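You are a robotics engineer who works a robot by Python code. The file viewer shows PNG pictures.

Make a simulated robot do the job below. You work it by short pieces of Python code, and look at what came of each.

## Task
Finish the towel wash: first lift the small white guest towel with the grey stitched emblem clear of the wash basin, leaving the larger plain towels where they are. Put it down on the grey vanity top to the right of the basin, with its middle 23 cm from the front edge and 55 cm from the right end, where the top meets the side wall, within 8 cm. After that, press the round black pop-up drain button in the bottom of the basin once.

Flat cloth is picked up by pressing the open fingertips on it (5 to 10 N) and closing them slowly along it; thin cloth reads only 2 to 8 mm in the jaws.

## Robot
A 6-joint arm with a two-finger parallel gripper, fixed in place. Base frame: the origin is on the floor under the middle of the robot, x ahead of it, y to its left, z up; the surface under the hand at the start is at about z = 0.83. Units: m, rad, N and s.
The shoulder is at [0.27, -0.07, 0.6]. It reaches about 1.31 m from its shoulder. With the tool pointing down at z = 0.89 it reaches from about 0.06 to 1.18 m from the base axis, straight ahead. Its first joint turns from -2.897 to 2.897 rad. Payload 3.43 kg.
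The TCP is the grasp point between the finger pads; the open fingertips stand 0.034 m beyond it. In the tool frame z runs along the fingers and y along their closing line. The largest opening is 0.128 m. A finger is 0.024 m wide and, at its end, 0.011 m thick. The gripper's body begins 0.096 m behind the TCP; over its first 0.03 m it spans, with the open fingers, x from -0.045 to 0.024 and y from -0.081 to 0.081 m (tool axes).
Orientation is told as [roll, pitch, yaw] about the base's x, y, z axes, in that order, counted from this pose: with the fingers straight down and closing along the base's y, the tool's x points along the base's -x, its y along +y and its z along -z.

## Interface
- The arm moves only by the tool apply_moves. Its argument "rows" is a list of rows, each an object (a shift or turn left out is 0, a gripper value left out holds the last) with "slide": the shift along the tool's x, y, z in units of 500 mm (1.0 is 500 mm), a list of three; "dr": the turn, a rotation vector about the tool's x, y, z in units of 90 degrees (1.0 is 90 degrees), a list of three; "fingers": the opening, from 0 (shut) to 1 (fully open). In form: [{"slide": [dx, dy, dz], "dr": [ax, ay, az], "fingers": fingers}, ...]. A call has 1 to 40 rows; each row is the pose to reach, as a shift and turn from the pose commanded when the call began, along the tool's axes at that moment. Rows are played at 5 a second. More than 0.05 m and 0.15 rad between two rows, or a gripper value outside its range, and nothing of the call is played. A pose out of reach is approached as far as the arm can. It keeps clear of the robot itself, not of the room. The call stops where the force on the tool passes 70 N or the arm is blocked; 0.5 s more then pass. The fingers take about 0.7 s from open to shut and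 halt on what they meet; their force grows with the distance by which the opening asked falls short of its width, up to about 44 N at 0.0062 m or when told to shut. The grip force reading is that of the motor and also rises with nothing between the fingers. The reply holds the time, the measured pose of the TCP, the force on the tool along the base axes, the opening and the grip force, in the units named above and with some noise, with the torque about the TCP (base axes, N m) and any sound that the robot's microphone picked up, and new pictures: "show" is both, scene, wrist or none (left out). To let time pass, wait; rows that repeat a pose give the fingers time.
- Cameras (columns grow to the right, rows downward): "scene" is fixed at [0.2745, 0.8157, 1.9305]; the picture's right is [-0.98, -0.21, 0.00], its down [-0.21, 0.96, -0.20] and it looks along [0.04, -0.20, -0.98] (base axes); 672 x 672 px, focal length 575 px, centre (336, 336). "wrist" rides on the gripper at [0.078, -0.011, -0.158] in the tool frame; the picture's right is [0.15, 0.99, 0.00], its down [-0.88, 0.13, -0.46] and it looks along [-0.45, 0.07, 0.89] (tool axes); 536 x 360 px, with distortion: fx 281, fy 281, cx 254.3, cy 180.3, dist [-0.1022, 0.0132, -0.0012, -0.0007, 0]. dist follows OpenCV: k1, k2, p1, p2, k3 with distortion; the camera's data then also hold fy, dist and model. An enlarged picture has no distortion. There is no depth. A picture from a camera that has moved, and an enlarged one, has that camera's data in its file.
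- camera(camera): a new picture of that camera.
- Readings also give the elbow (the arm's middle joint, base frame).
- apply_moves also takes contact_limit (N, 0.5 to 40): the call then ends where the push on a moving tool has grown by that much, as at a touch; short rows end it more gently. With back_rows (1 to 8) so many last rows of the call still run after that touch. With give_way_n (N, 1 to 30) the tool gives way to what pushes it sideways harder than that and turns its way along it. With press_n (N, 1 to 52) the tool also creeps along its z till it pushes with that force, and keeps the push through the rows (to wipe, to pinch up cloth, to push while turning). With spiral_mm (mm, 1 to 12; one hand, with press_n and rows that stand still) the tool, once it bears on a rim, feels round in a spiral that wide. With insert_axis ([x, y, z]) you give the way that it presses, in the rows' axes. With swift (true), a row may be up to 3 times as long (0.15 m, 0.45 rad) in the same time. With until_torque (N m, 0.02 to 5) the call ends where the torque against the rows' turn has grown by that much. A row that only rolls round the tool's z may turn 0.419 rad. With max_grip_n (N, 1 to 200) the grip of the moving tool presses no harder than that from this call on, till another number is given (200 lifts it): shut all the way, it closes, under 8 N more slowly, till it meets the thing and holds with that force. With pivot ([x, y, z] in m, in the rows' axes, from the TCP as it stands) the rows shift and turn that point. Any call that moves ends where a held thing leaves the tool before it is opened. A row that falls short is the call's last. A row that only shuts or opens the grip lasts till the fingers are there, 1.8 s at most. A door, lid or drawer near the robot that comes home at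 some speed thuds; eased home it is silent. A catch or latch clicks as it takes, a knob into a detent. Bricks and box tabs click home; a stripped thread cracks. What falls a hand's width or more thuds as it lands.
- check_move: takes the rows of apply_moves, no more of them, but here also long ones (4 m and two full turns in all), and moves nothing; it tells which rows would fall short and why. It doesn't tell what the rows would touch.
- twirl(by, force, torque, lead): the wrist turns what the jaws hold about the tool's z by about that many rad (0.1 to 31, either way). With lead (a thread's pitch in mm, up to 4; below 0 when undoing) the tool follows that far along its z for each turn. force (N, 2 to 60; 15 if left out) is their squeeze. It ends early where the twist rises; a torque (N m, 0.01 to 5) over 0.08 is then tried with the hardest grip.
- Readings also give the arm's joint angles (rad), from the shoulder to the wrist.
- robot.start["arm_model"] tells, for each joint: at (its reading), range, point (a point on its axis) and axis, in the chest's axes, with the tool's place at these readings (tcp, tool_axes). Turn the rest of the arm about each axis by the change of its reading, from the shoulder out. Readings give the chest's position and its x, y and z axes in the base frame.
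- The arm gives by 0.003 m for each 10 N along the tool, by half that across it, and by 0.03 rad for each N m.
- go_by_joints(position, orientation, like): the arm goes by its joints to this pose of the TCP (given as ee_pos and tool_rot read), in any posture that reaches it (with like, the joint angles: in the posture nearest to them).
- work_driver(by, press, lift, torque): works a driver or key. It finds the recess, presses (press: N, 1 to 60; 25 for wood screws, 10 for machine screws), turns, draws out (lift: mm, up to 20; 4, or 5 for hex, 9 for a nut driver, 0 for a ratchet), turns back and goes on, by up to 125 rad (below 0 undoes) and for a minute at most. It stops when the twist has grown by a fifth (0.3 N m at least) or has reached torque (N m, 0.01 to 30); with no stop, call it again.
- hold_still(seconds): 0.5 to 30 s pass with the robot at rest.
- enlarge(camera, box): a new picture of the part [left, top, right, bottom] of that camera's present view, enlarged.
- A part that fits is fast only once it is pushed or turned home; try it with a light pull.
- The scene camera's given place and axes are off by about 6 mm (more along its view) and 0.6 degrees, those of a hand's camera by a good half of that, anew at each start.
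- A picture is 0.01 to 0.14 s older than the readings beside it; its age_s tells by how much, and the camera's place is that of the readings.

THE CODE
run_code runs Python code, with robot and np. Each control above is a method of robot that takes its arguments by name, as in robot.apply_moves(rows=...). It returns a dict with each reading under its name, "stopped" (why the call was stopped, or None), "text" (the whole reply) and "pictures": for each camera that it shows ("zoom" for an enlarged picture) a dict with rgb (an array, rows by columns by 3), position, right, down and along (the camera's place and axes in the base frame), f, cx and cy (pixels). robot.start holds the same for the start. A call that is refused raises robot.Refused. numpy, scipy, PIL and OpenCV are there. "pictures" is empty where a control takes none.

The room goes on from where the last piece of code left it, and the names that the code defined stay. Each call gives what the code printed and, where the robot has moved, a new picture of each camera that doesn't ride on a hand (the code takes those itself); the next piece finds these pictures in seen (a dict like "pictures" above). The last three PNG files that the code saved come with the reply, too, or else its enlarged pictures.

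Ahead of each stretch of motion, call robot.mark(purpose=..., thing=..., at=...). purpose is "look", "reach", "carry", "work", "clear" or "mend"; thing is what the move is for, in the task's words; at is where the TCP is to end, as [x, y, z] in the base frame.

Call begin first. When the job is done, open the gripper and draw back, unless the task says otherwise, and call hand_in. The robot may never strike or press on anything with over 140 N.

Request:
begin()

```text
The code runs in /workdir/runs/start0.
time_s: 0.0
ee_pos: [0.308, 0.489, 1.0817]
tool_rot: [0.001, 0.002, 0.001]
ft_force: [-0.5, 0.1, 0.3]
ft_torque: [-0.02, 0.03, 0.0]
gripper_width: 0.1281
gripper_force: 0.1
joint angles: [-1.504, 0.098, 0.0, 1.21, 0.0, 1.833, 1.503]
elbow: [0.278, 0.033, 1.1665]
chest position: [0.2705, 0.0, 0.5991]
chest axes: [[1.0, 0.0004, -0.0011], [-0.0004, 1.0, -0.0007], [0.0011, 0.0007, 1.0]]
at 0 s; pictures: scene
```

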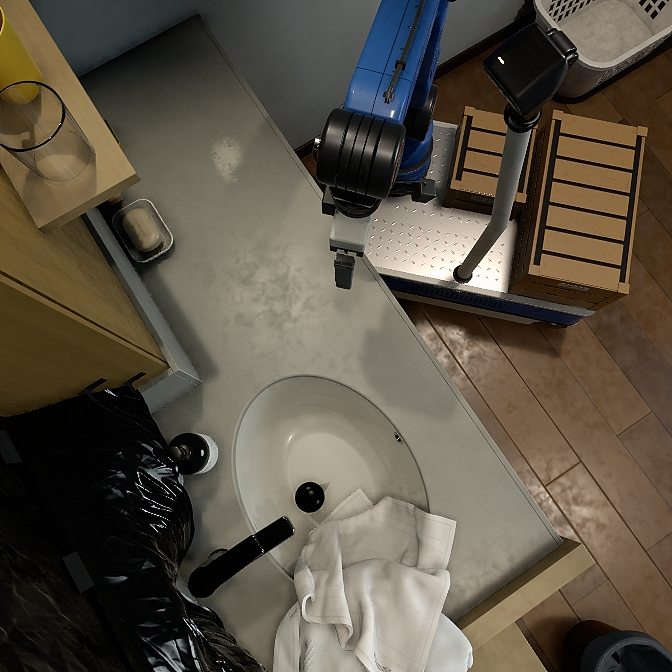

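```python
import json
print({k:(v if k!='pictures' else list(v)) for k,v in robot.start.items()})
from PIL import Image
p=robot.start['pictures']['scene']
print({k:v for k,v in p.items() if k!='rgb'})
r=robot.enlarge(camera='scene',box=[240,440,472,672])
Image.fromarray(r['pictures']['zoom']['rgb']).save('z1.png')
r=robot.camera(camera='wrist')
print({k:v for k,v in r['pictures']['wrist'].items() if k!='rgb'})
Image.fromarray(r['pictures']['wrist']['rgb']).resize((1072,720),Image.LANCZOS).save('w0.png')
w0=r['pictures']['wrist']
Image.fromarray(p['rgb']).resize((1344,1344),Image.LANCZOS).save('s0.png')
```

```text
{'stopped': None, 'text': 'time_s: 0.0\nee_pos: [0.308, 0.489, 1.0817]\ntool_rot: [0.001, 0.002, 0.001]\nft_force: [-0.5, 0.1, 0.3]\nft_torque: [-0.02, 0.03, 0.0]\ngripper_width: 0.1281\ngripper_force: 0.1\njoint angles: [-1.504, 0.098, 0.0, 1.21, 0.0, 1.833, 1.503]\nelbow: [0.278, 0.033, 1.1665]\nchest position: [0.2705, 0.0, 0.5991]\nchest axes: [[1.0, 0.0004, -0.0011], [-0.0004, 1.0, -0.0007], [0.0011, 0.0007, 1.0]]', 'time_s': 0.0, 'ee_pos': [0.308, 0.489, 1.0817], 'tool_rot': [0.001, 0.002, 0.001], 'ft_force': [-0.5, 0.1, 0.3], 'ft_torque': [-0.02, 0.03, 0.0], 'gripper_width': 0.1281, 'gripper_force': 0.1, 'joint angles': [-1.504, 0.098, 0.0, 1.21, 0.0, 1.833, 1.503], 'elbow': [0.278, 0.033, 1.1665], 'chest position': [0.2705, 0.0, 0.5991], 'chest axes': [[1.0, 0.0004, -0.0011], [-0.0004, 1.0, -0.0007], [0.0011, 0.0007, 1.0]], 'pictures': ['scene', 'wrist'], 'arm_model': {'at': [-1.5043, 0.09844, 0.0, 1.20916, 0.00052, 1.83277, 1.50343], 'range': [[-2.86234, 2.86234], [-1.46608, 2.05949], [0.0, 0.0], [0.03491, 2.56563], [-2.86234, 2.86234], [-2.00713, 2.00713], [-3.00197, 3.00197]], 'point': [[-0.0005, -0.0703, -0.1635], [-0.0007, -0.0704, 0.0015], [0.0002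, -0.0537, 0.1724], [0.0054, 0.0299, 0.5668], [0.0145, 0.1685, 0.6508], [0.0357, 0.4879, 0.7373], [0.0358, 0.488, 0.6673]], 'axis': [[0.0011, 0.0007, -1.0], [-0.9978, 0.0665, -0.0011], [0.0, 0.0, 0.0], [-0.9978, 0.0665, -0.0011], [0.0639, 0.9633, 0.2609], [-0.9978, 0.0664, -0.0006], [0.0007, 0.0019, -1.0]], 'slides': [False, False, False, False, False, False, False], 'tcp': [0.0359, 0.4884, 0.4863], 'tool_axes': [[-1.0, -0.001, -0.0007], [-0.001, 1.0, 0.0019], [0.0007, 0.0019, -1.0]]}}
{'position': array([0.2745, 0.8157, 1.9305]), 'right': array([-0.9769, -0.2139,  0.    ]), 'down': array([-0.2095,  0.957 , -0.2007]), 'along': array([ 0.0429, -0.196 , -0.9797]), 'f': 575.3, 'cx': 336.0, 'cy': 336.0, 'age_s': 0.065}
{'position': array([0.231 , 0.4786, 1.2421]), 'right': array([-1.484e-01,  9.889e-01,  5.000e-04]), 'down': array([0.8806, 0.1319, 0.455 ]), 'along': array([ 0.4499,  0.068 , -0.8905]), 'f': 281.0, 'cx': 254.3, 'cy': 180.3, 'fy': 281.0, 'dist': array([-0.1022,  0.0132, -0.0012, -0.0007,  0.    ]), 'model': 'radial', 'age_s': 0.043}
at 0 s; pictures: z1.png, w0.png, s0.png
```

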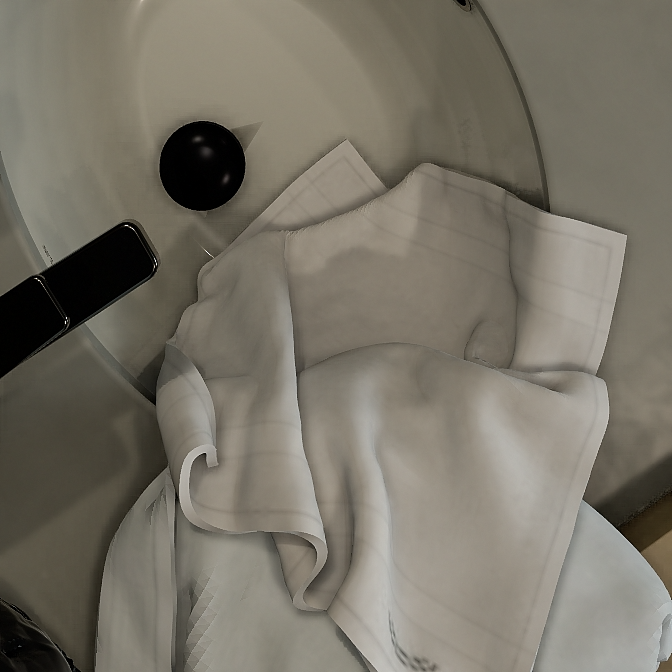

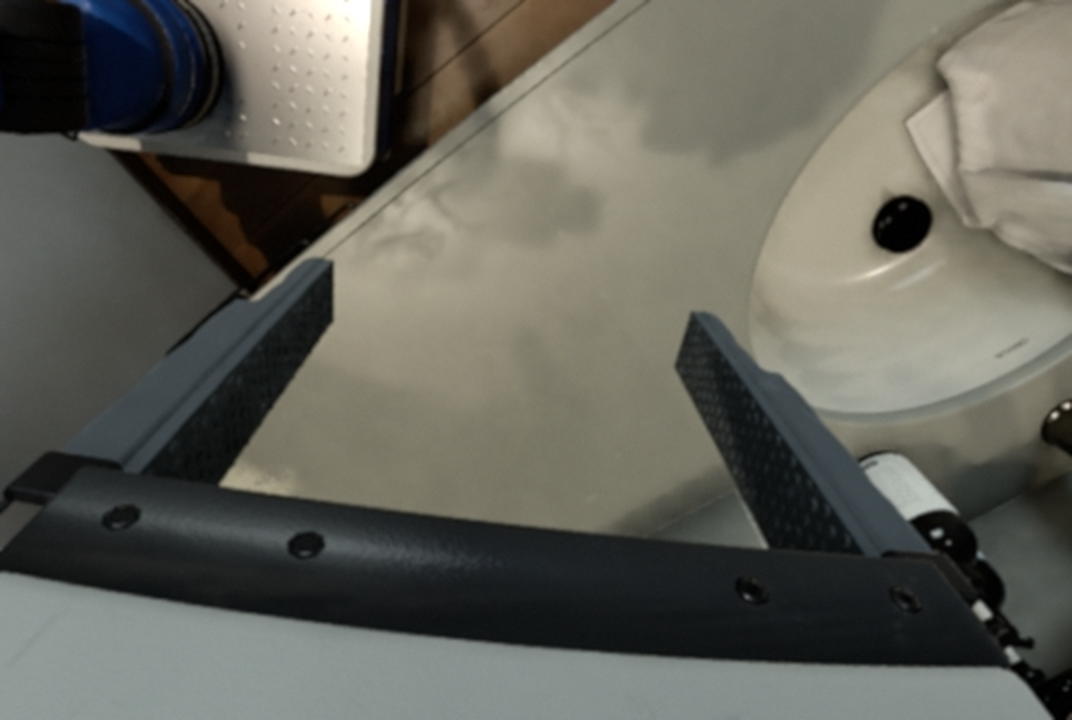

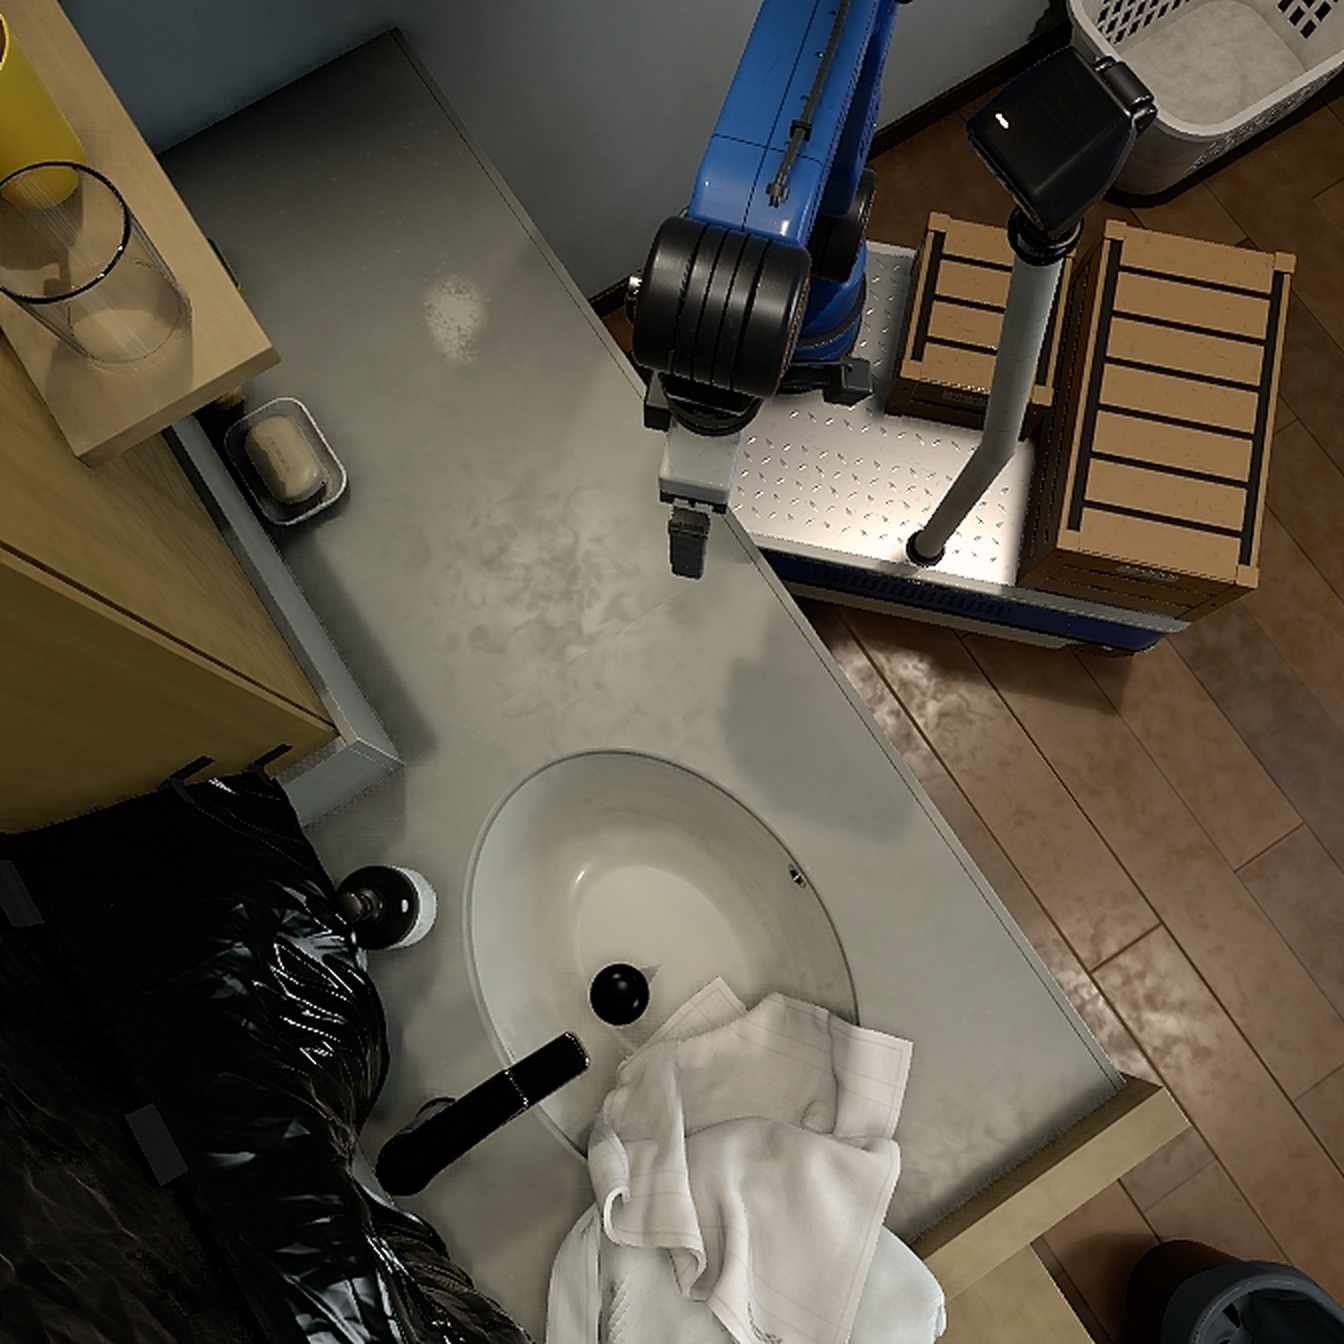

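```python
import cv2
from scipy.spatial.transform import Rotation as Rot
def ray(p,u,v):
    fx=p['f']; fy=p.get('fy',fx)
    if 'dist' in p and p['dist'] is not None:
        K=np.array([[fx,0,p['cx']],[0,fy,p['cy']],[0,0,1]])
        x,y=cv2.undistortPointsIter(np.array([[[u,v]]],float),K,np.array(p['dist'],float),None,None,(3,100,1e-9))[0,0]
    else:
        x=(u-p['cx'])/fx;y=(v-p['cy'])/fy
    d=np.array(p['along'])+x*np.array(p['right'])+y*np.array(p['down'])
    return np.array(p['position']),d/np.linalg.norm(d)
def atz(p,u,v,z):
    o,d=ray(p,u,v); return o+d*(z-o[2])/d[2]
def tri(*obs):
    A=np.zeros((3,3));b=np.zeros(3);rs=[]
    for p,u,v in obs:
        o,d=ray(p,u,v);M=np.eye(3)-np.outer(d,d);A+=M;b+=M@o;rs.append((o,M))
    X=np.linalg.solve(A,b)
    return X.round(4),[round(float(np.linalg.norm(M@(X-o))),4) for o,M in rs]
def proj(p,X):
    X=np.array(X)-np.array(p['position'])
    x=X@p['right']/(X@p['along']);y=X@p['down']/(X@p['along'])
    if 'dist' in p and p['dist'] is not None:
        k1,k2,p1,p2,k3=p['dist'];r2=x*x+y*y;s=1+k1*r2+k2*r2*r2+k3*r2**3
        x,y=x*s+2*p1*x*y+p2*(r2+2*x*x),y*s+p1*(r2+2*y*y)+2*p2*x*y
    return np.array([p['cx']+p['f']*x,p['cy']+p.get('fy',p['f'])*y])
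S=robot.start['pictures']['scene']
np.set_printoptions(precision=4,suppress=True)
for n,(u,v) in dict(corner=(397,28),wall2=(160,155),front1=(640,385),front2=(790,595),front3=(1122,1075),basin_r=(560,760),ledge=(400,765),ledge2=(180,430),soap=(345,480),disp=(400,905)).items():
    print(n,atz(S,u/2,v/2,0.83))
print('drain',tri((S,310,497),(w0,451,112)))
print('towel corner',tri((S,360,488.5),(w0,453,61.5)))
print('towel corner2',tri((S,388,496.5),(w0,469,30)))
for i,b in enumerate([[270,560,382,672],[330,560,442,672],[150,0,262,112]]):
    r=robot.enlarge(camera='scene',box=b)
    a=r['pictures']['zoom']['rgb'].astype(float)
    a=np.clip(a*255/np.percentile(a,99.5),0,255).astype(np.uint8)
    Image.fromarray(a).save(f'z{i}.png')
```

```text
corner [ 0.7739 -0.0477  0.83  ]
wall2 [0.9818 0.159  0.83  ]
front1 [0.4193 0.3081 0.83  ]
front2 [0.2252 0.4945 0.83  ]
front3 [-0.1579  0.8739  0.83  ]
basin_r [0.4094 0.7029 0.83  ]
ledge [0.5584 0.7405 0.83  ]
ledge2 [0.8669 0.4567 0.83  ]
soap [0.688  0.4727 0.83  ]
disp [0.5241 0.8679 0.83  ]
drain (array([0.3021, 0.9158, 0.6692]), [0.007, 0.007])
towel corner (array([0.2036, 0.8751, 0.6714]), [0.0058, 0.0058])
towel corner2 (array([0.1434, 0.8774, 0.6822]), [0.0059, 0.0059])
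at 0 s; pictures: z0.png, z1.png, z2.png
```

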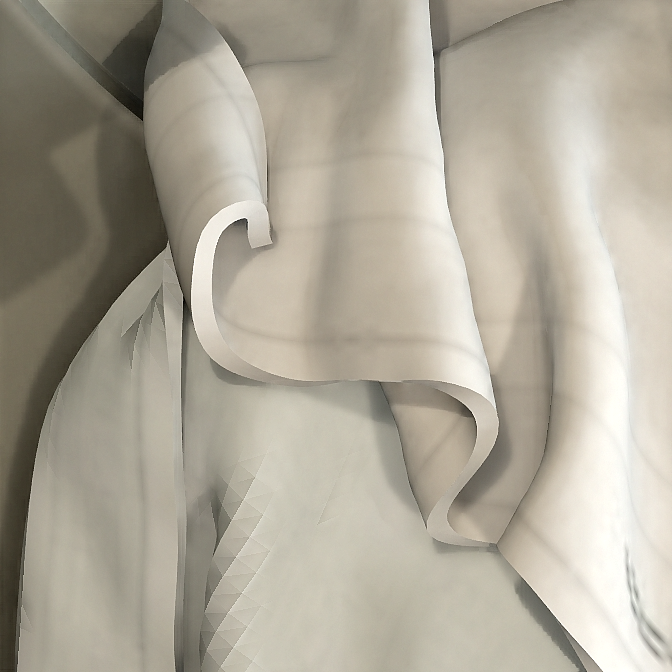

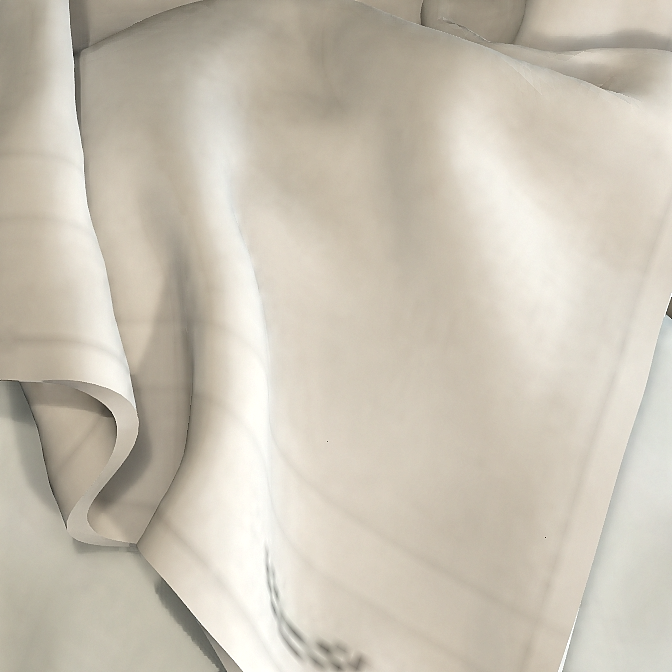

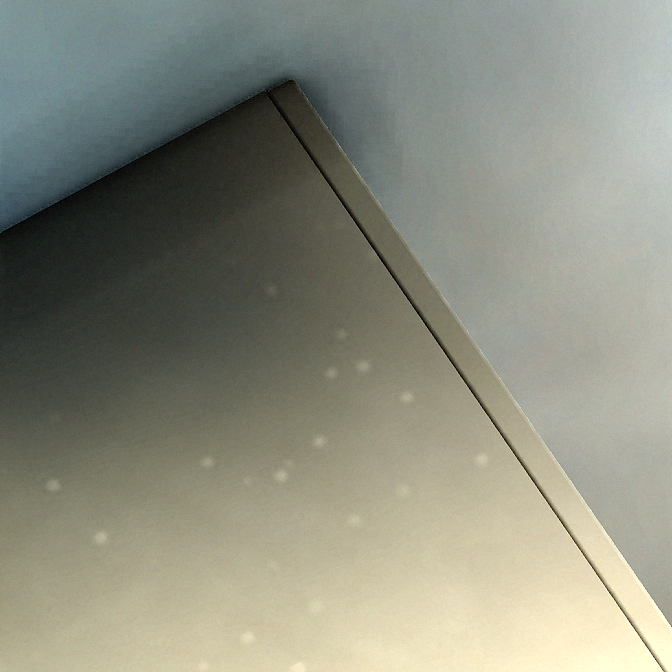

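```python
AM=robot.start['arm_model']
CP=np.array(robot.start['chest position']);CA=np.array(robot.start['chest axes']).T
def fk(q,all=False):
    T=np.eye(4);pts=[]
    for i in range(7):
        a=np.array(AM['axis'][i]);p=np.array(AM['point'][i])
        pts.append(CP+CA@(T[:3,:3]@p+T[:3,3]))
        if np.linalg.norm(a)<.5: continue
        R=Rot.from_rotvec(a/np.linalg.norm(a)*(q[i]-AM['at'][i])).as_matrix()
        M=np.eye(4);M[:3,:3]=R;M[:3,3]=p-R@p;T=T@M
    P=CP+CA@(T[:3,:3]@np.array(AM['tcp'])+T[:3,3]);R=CA@T[:3,:3]@np.array(AM['tool_axes']).T
    return (P,R,np.array(pts)) if all else (P,R)
R0=np.diag([-1.,1,-1])
def Rof(rpy): return Rot.from_euler('xyz',rpy).as_matrix()@R0
def rpyof(R): return Rot.from_matrix(R@R0).as_euler('xyz')
from scipy.optimize import least_squares
idx=[0,1,3,4,5,6]
lo=np.array(AM['range'])[idx,0];hi=np.array(AM['range'])[idx,1]
def ik(P,R,q0):
    def full(x):
        q=np.zeros(7);q[idx]=x;return q
    def f(x):
        p,r=fk(full(x));return np.r_[p-P,0.3*Rot.from_matrix(r@R.T).as_rotvec()]
    s=least_squares(f,np.clip(np.array(q0)[idx],lo+1e-4,hi-1e-4),bounds=(lo,hi))
    return full(s.x),np.linalg.norm(s.fun)
q0=robot.start['joint angles'];print(fk(q0,True))
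# vanity frame
c=atz(S,150+296/6,80/6,0.83);f3=atz(S,561,537.5,0.83)
eu=(f3-c)/np.linalg.norm(f3-c);ed=np.array([eu[1],-eu[0],0])
def van(X): X=np.array(X);return np.array([(X-c)@eu,(X-c)@ed,X[2]])
print(c,eu,ed,'target',c+.55*eu+.23*ed)
for z in (0.81,0.83,0.85):
    print(z,[van(atz(w0,u/2,v/2,z)) for u,v in [(620,0),(400,175),(752,300),(860,420)]],[van(atz(S,u/2,v/2,z)) for u,v in [(790,595),(600,320)]])
for z in (1.1,1.2,1.3,1.4,1.5):
    print('shelf',z,van(atz(S,140,178,z)),van(atz(S,40,229,z)))
for z in (0.83,0.9,0.95,1.0,1.05):
    print('tap',z,van(atz(S,291,526,z)),van(atz(S,203,582,z)),van(atz(S,219,563,z)), atz(S,291,526,z))
print('drain',van([0.3021, 0.9158, 0.6692]))
r=robot.enlarge(camera='wrist',box=[376,0,536,160]);Zw=r['pictures']['zoom'];Image.fromarray(Zw['rgb']).save('z0.png')
print({k:v for k,v in Zw.items() if k!='rgb'},Zw['rgb'].shape)
r=robot.enlarge(camera='scene',box=[160,440,340,620]);Zs=r['pictures']['zoom'];Image.fromarray((255*(Zs['rgb']/255.)**.55).astype(np.uint8)).save('z1.png')
r=robot.enlarge(camera='scene',box=[280,480,472,672]);Zt=r['pictures']['zoom'];Image.fromarray(np.clip(Zt['rgb']*1.4,0,255).astype(np.uint8)).save('z2.png')
print({k:v for k,v in Zt.items() if k!='rgb'})
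```

```text
(array([0.307 , 0.4884, 1.0849]), array([[-1.    , -0.0014,  0.0001],
       [-0.0014,  1.    ,  0.0005],
       [-0.0001,  0.0005, -1.    ]]), array([[ 0.2698, -0.0704,  0.4356],
       [ 0.2698, -0.0704,  0.6007],
       [ 0.2709, -0.0537,  0.7715],
       [ 0.2765,  0.03  ,  1.1659],
       [ 0.2857,  0.1687,  1.2498],
       [ 0.307 ,  0.4882,  1.3359],
       [ 0.307 ,  0.4882,  1.2659]]))
[ 0.7726 -0.0498  0.83  ] [-0.7097  0.7045  0.    ] [0.7045 0.7097 0.    ] target [0.5443 0.5009 0.83  ]
0.81 [array([ 0.848 , -0.0031,  0.81  ]), array([ 0.6529, -0.0028,  0.81  ]), array([0.8219, 0.2467, 0.81  ]), array([0.8565, 0.4232, 0.81  ])] [array([ 0.7685, -0.0041,  0.81  ]), array([ 0.409 , -0.0038,  0.81  ])]
0.83 [array([ 0.8438, -0.0032,  0.83  ]), array([ 0.6577, -0.0029,  0.83  ]), array([0.8188, 0.2349, 0.83  ]), array([0.8519, 0.4033, 0.83  ])] [array([0.7719, 0.0007, 0.83  ]), array([0.4189, 0.0009, 0.83  ])]
0.85 [array([ 0.8396, -0.0034,  0.85  ]), array([ 0.6625, -0.0031,  0.85  ]), array([0.8158, 0.2232, 0.85  ]), array([0.8472, 0.3834, 0.85  ])] [array([0.7754, 0.0054, 0.85  ]), array([0.4288, 0.0057, 0.85  ])]
shelf 1.1 [0.4428 0.2914 1.1   ] [0.4338 0.4611 1.1   ]
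shelf 1.2 [0.5054 0.2881 1.2   ] [0.4975 0.4373 1.2   ]
shelf 1.3 [0.5681 0.2847 1.3   ] [0.5613 0.4135 1.3   ]
shelf 1.4 [0.6308 0.2813 1.4   ] [0.625  0.3897 1.4   ]
shelf 1.5 [0.6934 0.2779 1.5   ] [0.6888 0.3658 1.5   ]
tap 0.83 [1.0272 0.4026 0.83  ] [1.023  0.5862 0.83  ] [1.0108 0.5457 0.83  ] [0.3272 0.9596 0.83  ]
tap 0.9 [1.0231 0.3937 0.9   ] [1.0192 0.5657 0.9   ] [1.0078 0.5277 0.9   ] [0.3239 0.9505 0.9   ]
tap 0.95 [1.0202 0.3874 0.95  ] [1.0165 0.551  0.95  ] [1.0056 0.5149 0.95  ] [0.3215 0.9439 0.95  ]
tap 1.0 [1.0173 0.3811 1.    ] [1.0138 0.5363 1.    ] [1.0035 0.5021 1.    ] [0.3191 0.9374 1.    ]
tap 1.05 [1.0144 0.3748 1.05  ] [1.0111 0.5217 1.05  ] [1.0013 0.4892 1.05  ] [0.3167 0.9309 1.05  ]
drain [1.0142 0.3538 0.6692]
{'position': array([0.231 , 0.4786, 1.2421]), 'right': array([-0.1484,  0.9889,  0.0005]), 'down': array([0.8806, 0.1319, 0.455 ]), 'along': array([ 0.4499,  0.068 , -0.8905]), 'f': 527.1, 'cx': -97.0, 'cy': 396.0, 'age_s': 0.043} (357, 536, 3)
{'position': array([0.2745, 0.8157, 1.9305]), 'right': array([-0.9769, -0.2139,  0.    ]), 'down': array([-0.2095,  0.957 , -0.2007]), 'along': array([ 0.0429, -0.196 , -0.9797]), 'f': 2013.5, 'cx': 196.0, 'cy': -504.0, 'age_s': 0.065}
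at 0 s; pictures: z0.png, z1.png, z2.png
```

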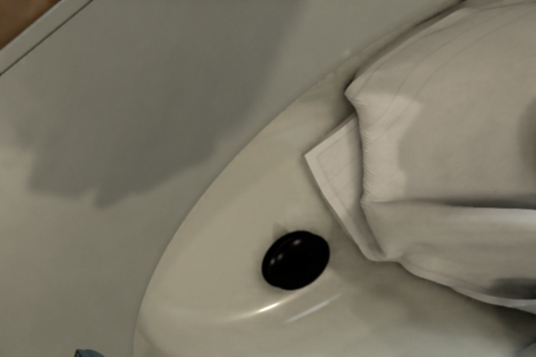

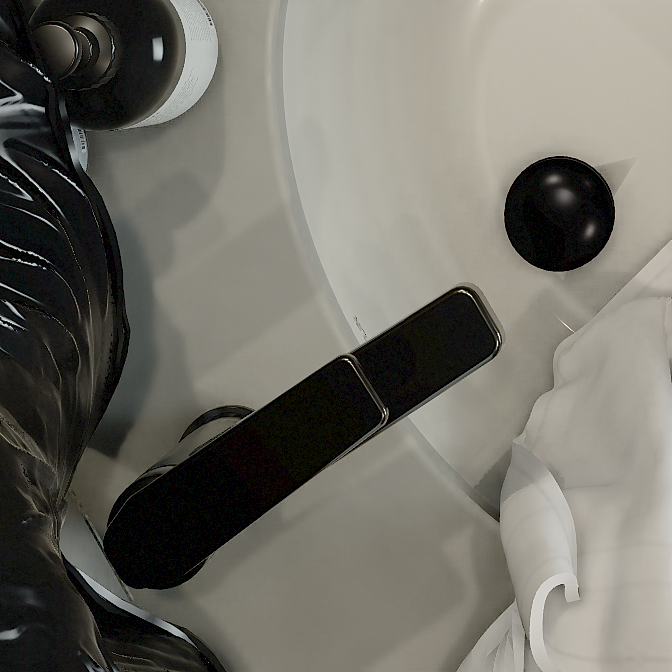

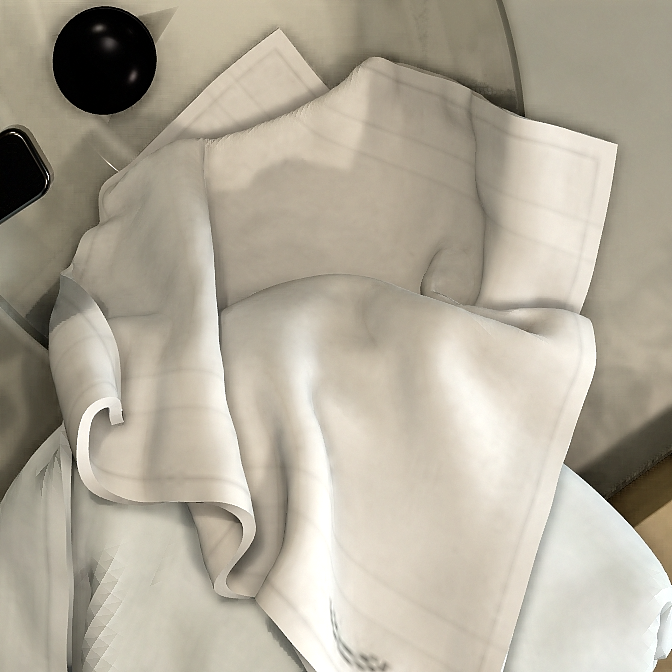

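```python
from scipy.spatial.transform import Slerp
from scipy.interpolate import CubicSpline, PchipInterpolator
last=robot.start
def pose(): return np.array(last['ee_pos']),Rof(last['tool_rot'])
def Rtool(head,tilt,roll=0):
    # head: azimuth (deg) toward which the fingers lean; camera on the near/under side
    h=np.radians(head);t=np.radians(tilt)
    H=np.array([np.cos(h),np.sin(h),0]);U=np.array([0,0,1.])
    z=np.sin(t)*H-np.cos(t)*U;x=-np.cos(t)*H-np.sin(t)*U;y=np.cross(z,x)
    return np.c_[x,y,z]@Rot.from_euler('z',roll,degrees=True).as_matrix()
def torow(P0,Rs,P,R,f=None):
    d={'slide':[float(a) for a in Rs.T@(P-P0)/0.5],'dr':[float(a) for a in Rot.from_matrix(Rs.T@R).as_rotvec()/(np.pi/2)]}
    if f is not None: d['fingers']=float(f)
    return d
def path(wps,f=None,step=0.04,astep=0.13,start=None):
    P0,Rs=start or pose()
    Ps=[P0]+[np.array(w[0],float) for w in wps];Rr=[Rs]+[w[1] for w in wps]
    s=[0]
    for i in range(1,len(Ps)):
        s.append(s[-1]+max(np.linalg.norm(Ps[i]-Ps[i-1])/step,Rot.from_matrix(Rr[i-1].T@Rr[i]).magnitude()/astep,1e-3))
    cs=PchipInterpolator(s,np.array(Ps));sl=Slerp(s,Rot.from_matrix(np.array(Rr)))
    n=int(np.ceil(s[-1]))+3
    w=np.minimum(1,np.minimum(np.arange(1,n+1),np.arange(n,0,-1))/3.5)
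    t=np.cumsum(w)/w.sum();t=np.clip(t,0,1)
    f0=last['gripper_width']/0.128
    poses=[(cs(a*s[-1]),sl(min(a*s[-1],s[-1])).as_matrix()) for a in t]
    rows=[torow(P0,Rs,P,R,None if f is None else np.clip(f0+(f-f0)*a,0,1)) for (P,R),a in zip(poses,t)]
    return rows,poses
def go(rows,**k):
    global last
    last=robot.apply_moves(rows=rows,**k);print(last['text']);return last
def wshot(name='w.png',gain=1.0):
    p=robot.camera(camera='wrist')['pictures']['wrist']
    Image.fromarray(np.clip(p['rgb']*gain,0,255).astype(np.uint8)).resize((1072,720),Image.LANCZOS).save(name);return p
for P,R in [((0.21,0.84,1.0),Rtool(88,37)),((0.23,1.0,0.80),Rtool(88,37)),((0.23,1.03,0.86),Rtool(88,37))]:
    q,e=ik(np.array(P),R,[-1.6,.7,0,1,0,1,0]);print(q,e,fk(q,True)[2][3:6])
rows,poses=path([((0.21,0.84,1.0),Rtool(88,37))],f=0.65)
print(len(rows));print(robot.check_move(rows=rows)['text'])
```

```text
[-1.6559  0.4371  0.      1.0191 -0.0836  1.0445  0.1385] 1.2558054482229918e-15 [[0.2457 0.2116 1.1002]
 [0.2328 0.3609 1.1626]
 [0.2047 0.6891 1.2005]]
[-1.6194  0.7718  0.      0.8479 -0.0655  0.8788  0.109 ] 5.3824545738667706e-14 [[0.2487 0.3605 0.9796]
 [0.2409 0.5183 1.0167]
 [0.2247 0.8491 1.0005]]
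[-1.6179  0.9296  0.      0.4142 -0.0541  1.1541  0.0878] 4.485700672915361e-11 [[0.2468 0.4146 0.9071]
 [0.24   0.5564 0.9859]
 [0.2247 0.8791 1.0605]]
16
every row is in reach
at 0 s; pictures: scene
```

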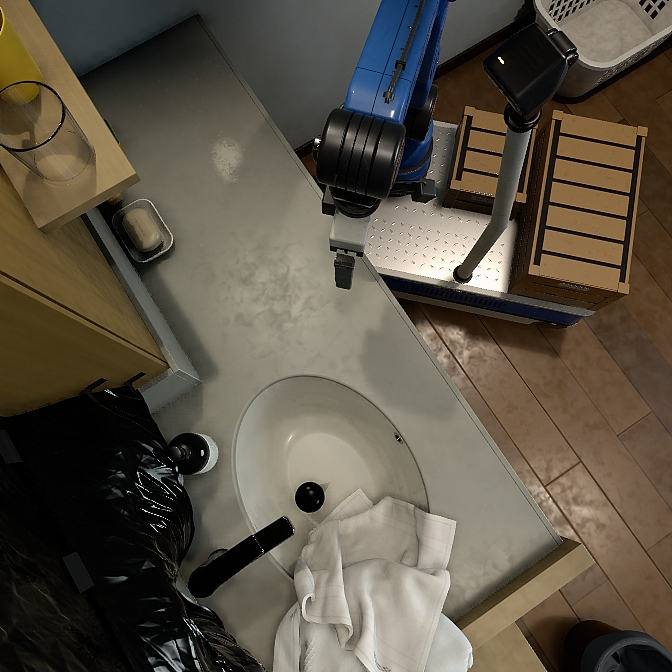

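```python
robot.mark(purpose='reach',thing='small white guest towel',at=[0.21,0.84,1.0])
go(rows)
w1=wshot('w1.png');print({k:v for k,v in w1.items() if k!='rgb'})
```

```text
time_s: 4.3
ee_pos: [0.2082, 0.8408, 1.0026]
tool_rot: [-0.001, -0.65, 1.538]
ft_force: [0.4, 0.3, -0.4]
ft_torque: [-0.02, 0.04, 0.0]
gripper_width: 0.083
gripper_force: 0.1
joint angles: [-1.66, 0.435, 0.0, 1.012, -0.087, 1.051, 0.14]
elbow: [0.2473, 0.2085, 1.1001]
joints allow a turn about the tool's z of: [2.793, -3.142]
chest position: [0.2704, 0.0005, 0.5991]
chest axes: [[1.0, 0.0, -0.001], [0.0, 1.0, -0.0016], [0.001, 0.0016, 1.0]]
{'position': array([0.2147, 0.6822, 1.081 ]), 'right': array([-0.9924, -0.0837, -0.09  ]), 'down': array([-0.1175,  0.4305,  0.895 ]), 'along': array([-0.0362,  0.8987, -0.437 ]), 'f': 281.0, 'cx': 254.3, 'cy': 180.3, 'fy': 281.0, 'dist': array([-0.1022,  0.0132, -0.0012, -0.0007,  0.    ]), 'model': 'radial', 'age_s': 0.023}
at 4 s; pictures: scene, w1.png
```

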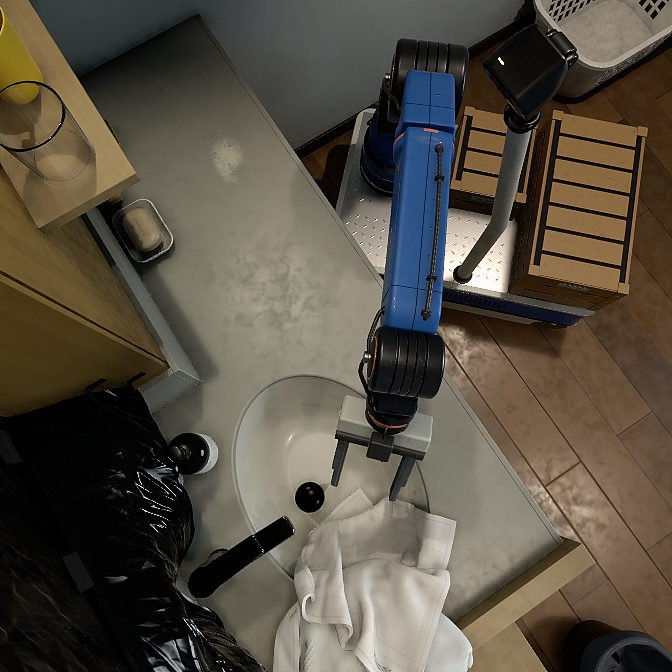

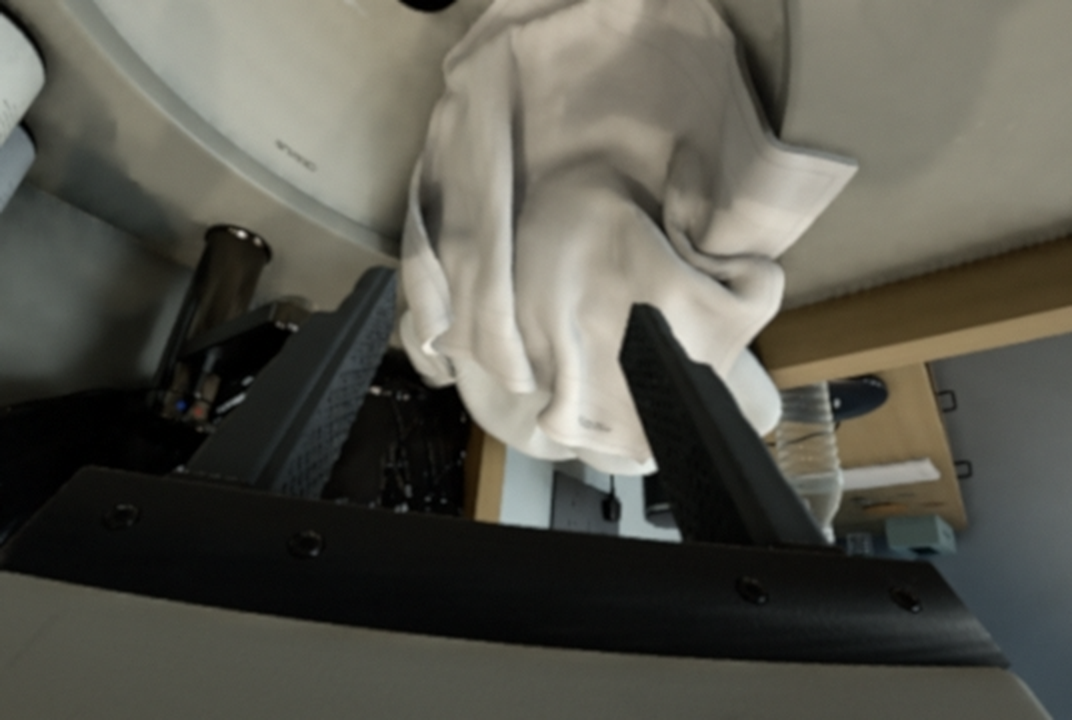

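```python
r=robot.enlarge(camera='wrist',box=[170,0,440,180]);Z1=r['pictures']['zoom'];Image.fromarray(np.clip(Z1['rgb']*1.3,0,255).astype(np.uint8)).resize((Z1['rgb'].shape[1]*2,Z1['rgb'].shape[0]*2),Image.LANCZOS).save('z0.png')
r=robot.enlarge(camera='wrist',box=[170,90,410,250]);Z2=r['pictures']['zoom'];Image.fromarray(np.clip(Z2['rgb']*1.1,0,255).astype(np.uint8)).resize((Z2['rgb'].shape[1]*2,Z2['rgb'].shape[0]*2),Image.LANCZOS).save('z1.png')
r=robot.enlarge(camera='wrist',box=[40,100,220,220]);Z3=r['pictures']['zoom'];Image.fromarray((255*(Z3['rgb']/255.)**.6).astype(np.uint8)).resize((Z3['rgb'].shape[1]*2,Z3['rgb'].shape[0]*2),Image.LANCZOS).save('z2.png')
print('A',tri((Zt,616,145),(w1,429,82.5)))
print('emblem',tri((Zt,365,660),(w1,298,213)))
```

```text
A (array([0.0322, 0.8835, 0.8419]), [0.0051, 0.0051])
emblem (array([0.1215, 1.1293, 0.9154]), [0.0046, 0.0046])
at 4 s; pictures: z0.png, z1.png, z2.png
```

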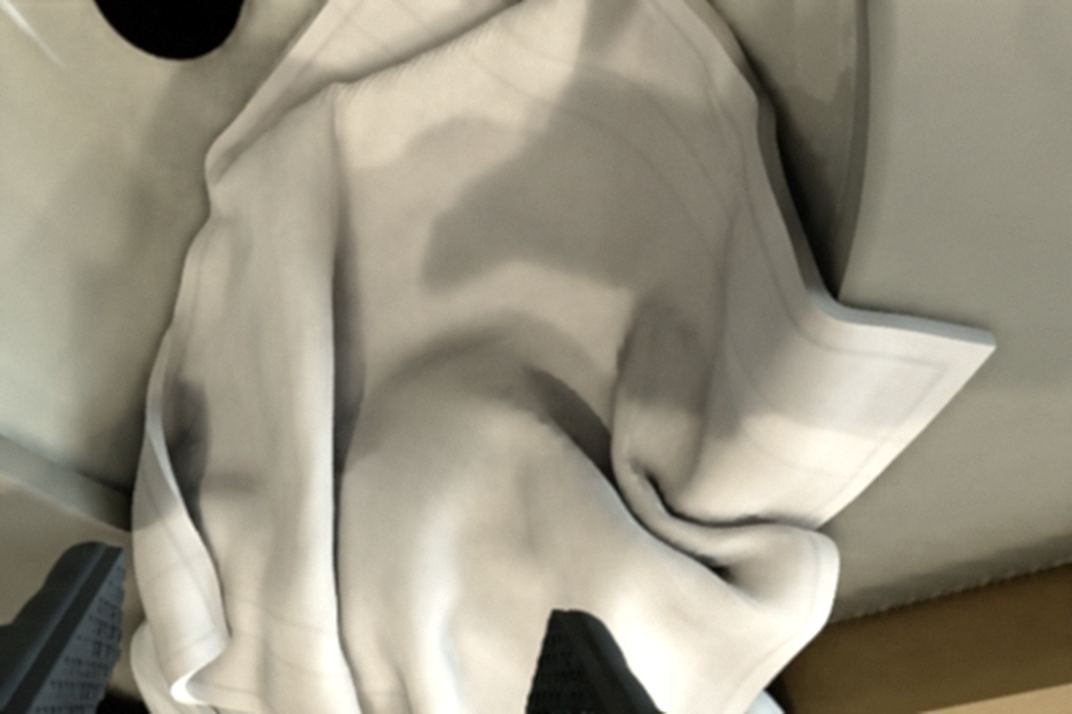

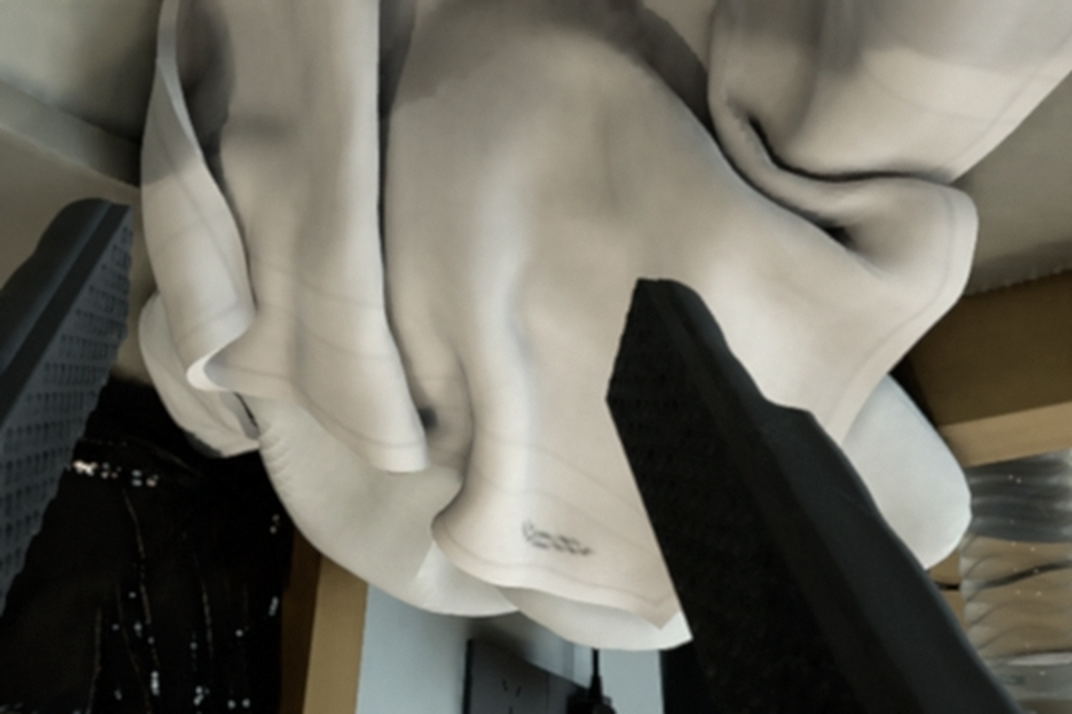

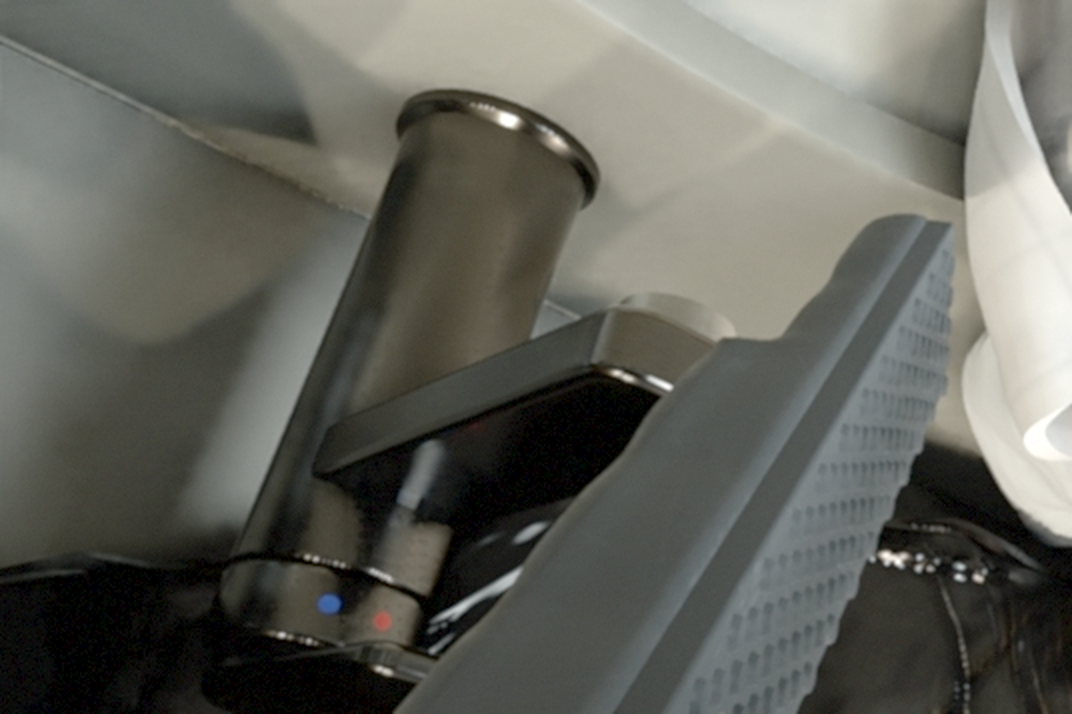

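```python
pts=dict(
A=((Zt,616,145),(Z1,995/2,347/2)),
pleat_bottom=((Zt,204,141),(Z1,333/2,85/2)),
leftfold=((Zt,101,187),(Z1,207/2,158/2)),
pleat_top=((Zt,248,510),(Z2,425/2,468/2)),
curl=((Zt,92,404),(Z2,190/2,375/2)),
ADfold=((Zt,592,320),(Z2,972/2,205/2)),
dent=((Zt,135,318),(Z1,232/2,485/2)),
wrinkle=((Zt,437,285),(Z1,640/2,468/2)),
emblem=((Zt,365,660),(Z2,565/2,543/2)),
stripe1=((Zt,226,408),(Z2,380/2,268/2)),
stripe2=((Zt,230,442),(Z2,383/2,310/2)),
bulge=((Zt,340,275),(Z1,510/2,410/2)),
spout=((Zs,462,288),(Z3,600/2,365/2)),
tapbase=((Zs,225,406),(Z3,455/2,92/2)),
rimA=((Zt,524,115),(Z1,840/2,298/2)),
rimB=((Zt,48,347),(Z1,133/2,497/2)),
)
for k,v in pts.items():
    X,e=tri(*v);print(k,X,e,van(X))
print('pb w0/w1',tri((Zw,363,199),(Z1,333/2,85/2)))
print('leftfold w0/w1',tri((Zw,372,260),(Z1,207/2,158/2)))
# residual direction
for k in ('A','pleat_bottom','emblem','spout'):
    X,e=tri(*pts[k]);o,d=ray(*pts[k][0]);print(k,(o+d*((X-o)@d))-X)
# gripper in the scene picture
P,R=pose()
r=robot.enlarge(camera='scene',box=[320,400,432,512]);Zg=r['pictures']['zoom']
im=np.ascontiguousarray((255*(Zg['rgb']/255.)**.7).astype(np.uint8))
im2=np.ascontiguousarray(np.array(Image.fromarray(w1['rgb']).resize((1072,720),Image.LANCZOS)))
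for sx in(-1,1):
  for sy in (-1,1):
    X=P+R@np.array([sx*.012,sy*.0415,.034]);cv2.circle(im,tuple(int(a) for a in proj(Zg,X)),3,(255,0,0),-1);cv2.circle(im2,tuple(int(a*2) for a in proj(w1,X)),3,(255,0,0),-1)
Image.fromarray(im).save('z0.png');Image.fromarray(im2).save('z1.png')
```

```text
A [0.0327 0.8833 0.8441] [0.0051, 0.0051] [1.1824 0.1409 0.8441]
pleat_bottom [0.234  0.9501 0.6587] [0.0063, 0.0063] [1.0866 0.3302 0.6587]
leftfold [0.2884 0.9902 0.6589] [0.007, 0.007] [1.0763 0.3969 0.6589]
pleat_top [0.1843 1.0799 0.9107] [0.0073, 0.0073] [1.2134 0.3873 0.9107]
curl [0.2681 1.0547 0.8968] [0.0054, 0.0054] [1.1361 0.4284 0.8968]
ADfold [0.032  0.9698 0.8517] [0.0042, 0.0042] [1.2439 0.2018 0.8517]
dent [0.2555 1.0287 0.81  ] [0.0053, 0.0053] [1.1268 0.4011 0.81  ]
wrinkle [0.1038 0.974  0.8233] [0.0076, 0.0076] [1.1959 0.2554 0.8233]
emblem [0.1203 1.1292 0.9149] [0.0058, 0.0058] [1.2935 0.3772 0.9149]
stripe1 [0.2043 1.0531 0.8459] [0.0028, 0.0028] [1.1803 0.3823 0.8459]
stripe2 [0.2004 1.0659 0.8558] [0.002, 0.002] [1.1921 0.3887 0.8558]
bulge [0.1503 0.9858 0.7912] [0.0078, 0.0078] [1.1712 0.2965 0.7912]
spout [0.3315 0.935  0.9504] [0.0051, 0.0051] [1.0068 0.3881 0.9504]
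tapbase [0.4378 1.031  0.8222] [0.008, 0.008] [0.999  0.5312 0.8222]
rimA [0.0797 0.8795 0.8371] [0.0058, 0.0058] [1.1464 0.1714 0.8371]
rimB [0.2988 1.0538 0.804 ] [0.0035, 0.0035] [1.1137 0.4494 0.804 ]
pb w0/w1 (array([0.2262, 0.9101, 0.7231]), [0.0005, 0.0005])
leftfold w0/w1 (array([0.2746, 0.9469, 0.7232]), [0.0035, 0.0035])
A [ 0.0041  0.003  -0.0007]
pleat_bottom [ 0.0063 -0.0007 -0.0002]
emblem [ 0.0056  0.0011 -0.0005]
spout [ 0.0047 -0.002   0.0001]
at 4 s; pictures: z0.png, z1.png
```

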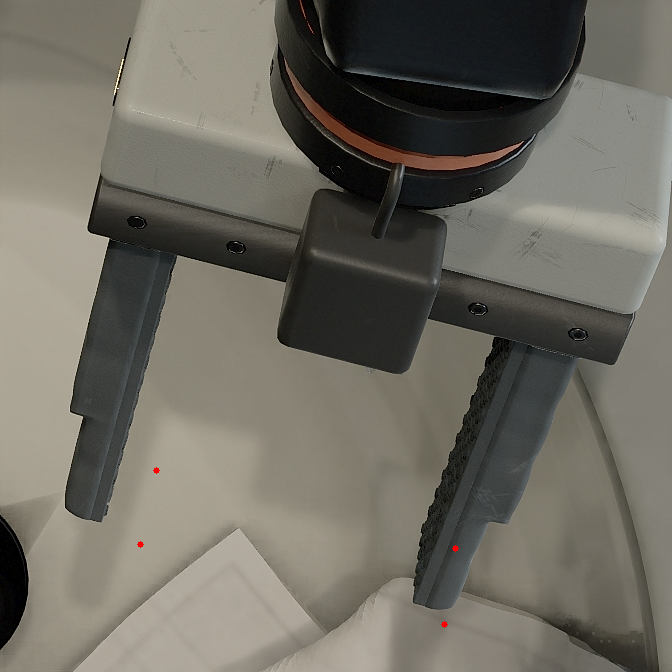

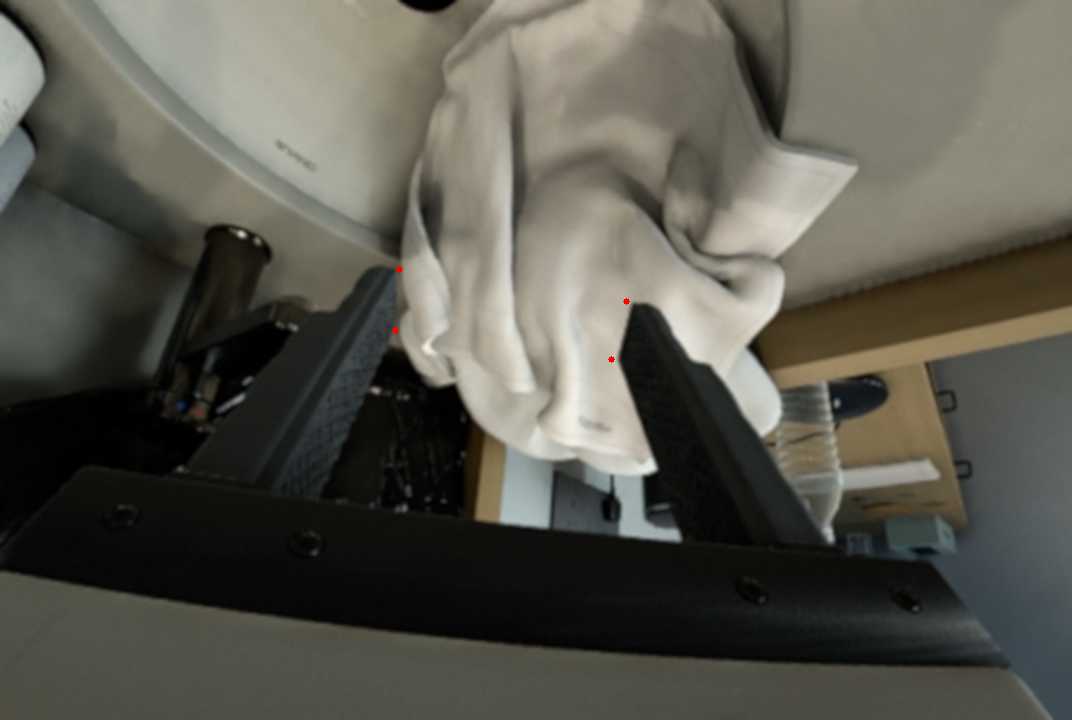

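```python
def isS(p): return abs(p['position'][2]-1.9305)<1e-3
def adj(p,x):
    d=x[:6] if isS(p) else x[6:12]
    M=np.c_[p['right'],p['down'],p['along']]
    M2=M@Rot.from_rotvec(d[3:]).as_matrix()
    q={k:v for k,v in p.items() if k!='rgb'}
    q.update(position=np.array(p['position'])+M@d[:3],right=M2[:,0],down=M2[:,1],along=M2[:,2]);return q
P1,R1=pose()
known=[(Zg,P1+R1@[-.012,-.0415,.034],(104,522)),(Zg,P1+R1@[-.012,.0415,.034],(413,603)),
 (Z2,P1+R1@[.012,.0415,.034],(638/2,280/2)),(Z2,P1+R1@[-.012,.0415,.034],(607/2,398/2)),(Z2,P1+R1@[.012,-.0415,.034],(131/2,206/2))]
obs=dict(
A=[(Zt,616,145),(Z1,995/2,347/2)],
B=[(Zt,278,28),(Zw,305,155)],
pleat_bottom=[(Zt,204,141),(Z1,333/2,85/2),(Zw,363,199)],
leftfold=[(Zt,101,187),(Z1,207/2,158/2),(Zw,372,260)],
pleat_top=[(Zt,245,505),(Z2,425/2,468/2)],
curl=[(Zt,92,404),(Z2,190/2,375/2)],
emblem=[(Zt,365,660),(Z2,565/2,543/2)],
spout=[(Zs,462,288),(Z3,600/2,365/2)],
drain=[(Zs,559.5,214),(Zw,295.5,260)],
logo=[(Zs,360,327),(w1,296/2,156/2),(w0,1011/2,348/2)],
)
names=list(obs)
def sig(p): return p['f']/575*0.5 if isS(p) else p['f']/281*0.8
def BA(obs,known):
    names=list(obs)
    X0=np.concatenate([tri(*obs[n])[0] for n in names])
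    pr=np.r_[.004,.004,.008,.007,.007,.007,.0025,.0025,.004,.004,.004,.004]
    def res(x):
        r=[x[:12]/pr]
        for p,X,uv in known: r.append((proj(adj(p,x),X)-uv)/sig(p)/2)
        for i,n in enumerate(names):
            for p,u,v in obs[n]: r.append((proj(adj(p,x),x[12+3*i:15+3*i])-(u,v))/sig(p))
        return np.concatenate(r)
    s=least_squares(res,np.r_[np.zeros(12),X0],loss='soft_l1')
    print(s.x[:12],s.cost,np.round(s.fun,1))
    for i,n in enumerate(names): print(n,s.x[12+3*i:15+3*i])
    return s.x[:12]
cal=BA(obs,known)
def T(*o): return tri(*[(adj(p,cal),u,v) for p,u,v in o])
for k,v in pts.items():
    X,e=T(*v);print(k,X,e)
```

```text
[ 0.004   0.002   0.004  -0.0053  0.004  -0.003  -0.     -0.0006  0.0049
 -0.0004 -0.0055 -0.0018] 17.789502344835938 [ 1.   0.5  0.5 -0.8  0.6 -0.4 -0.  -0.2  1.2 -0.1 -1.4 -0.4  0.7 -0.
  0.1 -0.1 -0.  -0.6 -0.4  0.8  0.8 -0.3 -0.   0.   0.  -0.  -0.  -0.
  0.  -0.1 -0.4 -0.2  0.8  0.4 -0.3  0.1 -0.2 -0.1 -0.2  0.6 -0.4 -1.1
  0.8  0.1 -2.5 -0.2 -0.6 -0.2  1.   0.2 -0.4 -0.   0.7  0.1 -0.2 -0.1
  0.2  0.1 -0.2 -0.1  0.1 -0.3  6.9  1.1 -3.7 -0.9  0.1  0.7]
A [0.0252 0.891  0.8351]
B [0.1986 0.8805 0.6515]
pleat_bottom [0.2293 0.9543 0.6589]
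leftfold [0.2838 0.9929 0.6626]
pleat_top [0.1825 1.0823 0.9096]
curl [0.2635 1.0578 0.8958]
emblem [0.1157 1.1346 0.9122]
spout [0.3263 0.9368 0.9506]
drain [0.2984 0.9223 0.6505]
logo [0.3744 0.9855 0.7922]
A [0.0251 0.891  0.8351] [0.0, 0.0]
pleat_bottom [0.2296 0.9544 0.6583] [0.0007, 0.0007]
leftfold [0.2836 0.9933 0.6609] [0.0001, 0.0001]
pleat_top [0.1802 1.0844 0.9085] [0.001, 0.001]
curl [0.2638 1.0577 0.8959] [0.0008, 0.0008]
ADfold [0.0258 0.9772 0.8455] [0.0016, 0.0016]
dent [0.2512 1.0322 0.8095] [0.0013, 0.0013]
wrinkle [0.0986 0.9807 0.8178] [0.0015, 0.0015]
emblem [0.1161 1.1346 0.9122] [0.0006, 0.0006]
stripe1 [0.2002 1.0572 0.8443] [0.0037, 0.0037]
stripe2 [0.1963 1.07   0.8542] [0.0045, 0.0045]
bulge [0.1457 0.9917 0.7869] [0.0014, 0.0014]
spout [0.3262 0.9368 0.9505] [0.0002, 0.0002]
tapbase [0.4313 1.0319 0.8247] [0.0019, 0.0019]
rimA [0.0732 0.8868 0.8287] [0.0003, 0.0003]
rimB [0.2942 1.0563 0.8045] [0.0031, 0.0031]
at 4 s; pictures: none, as the robot has not moved
```

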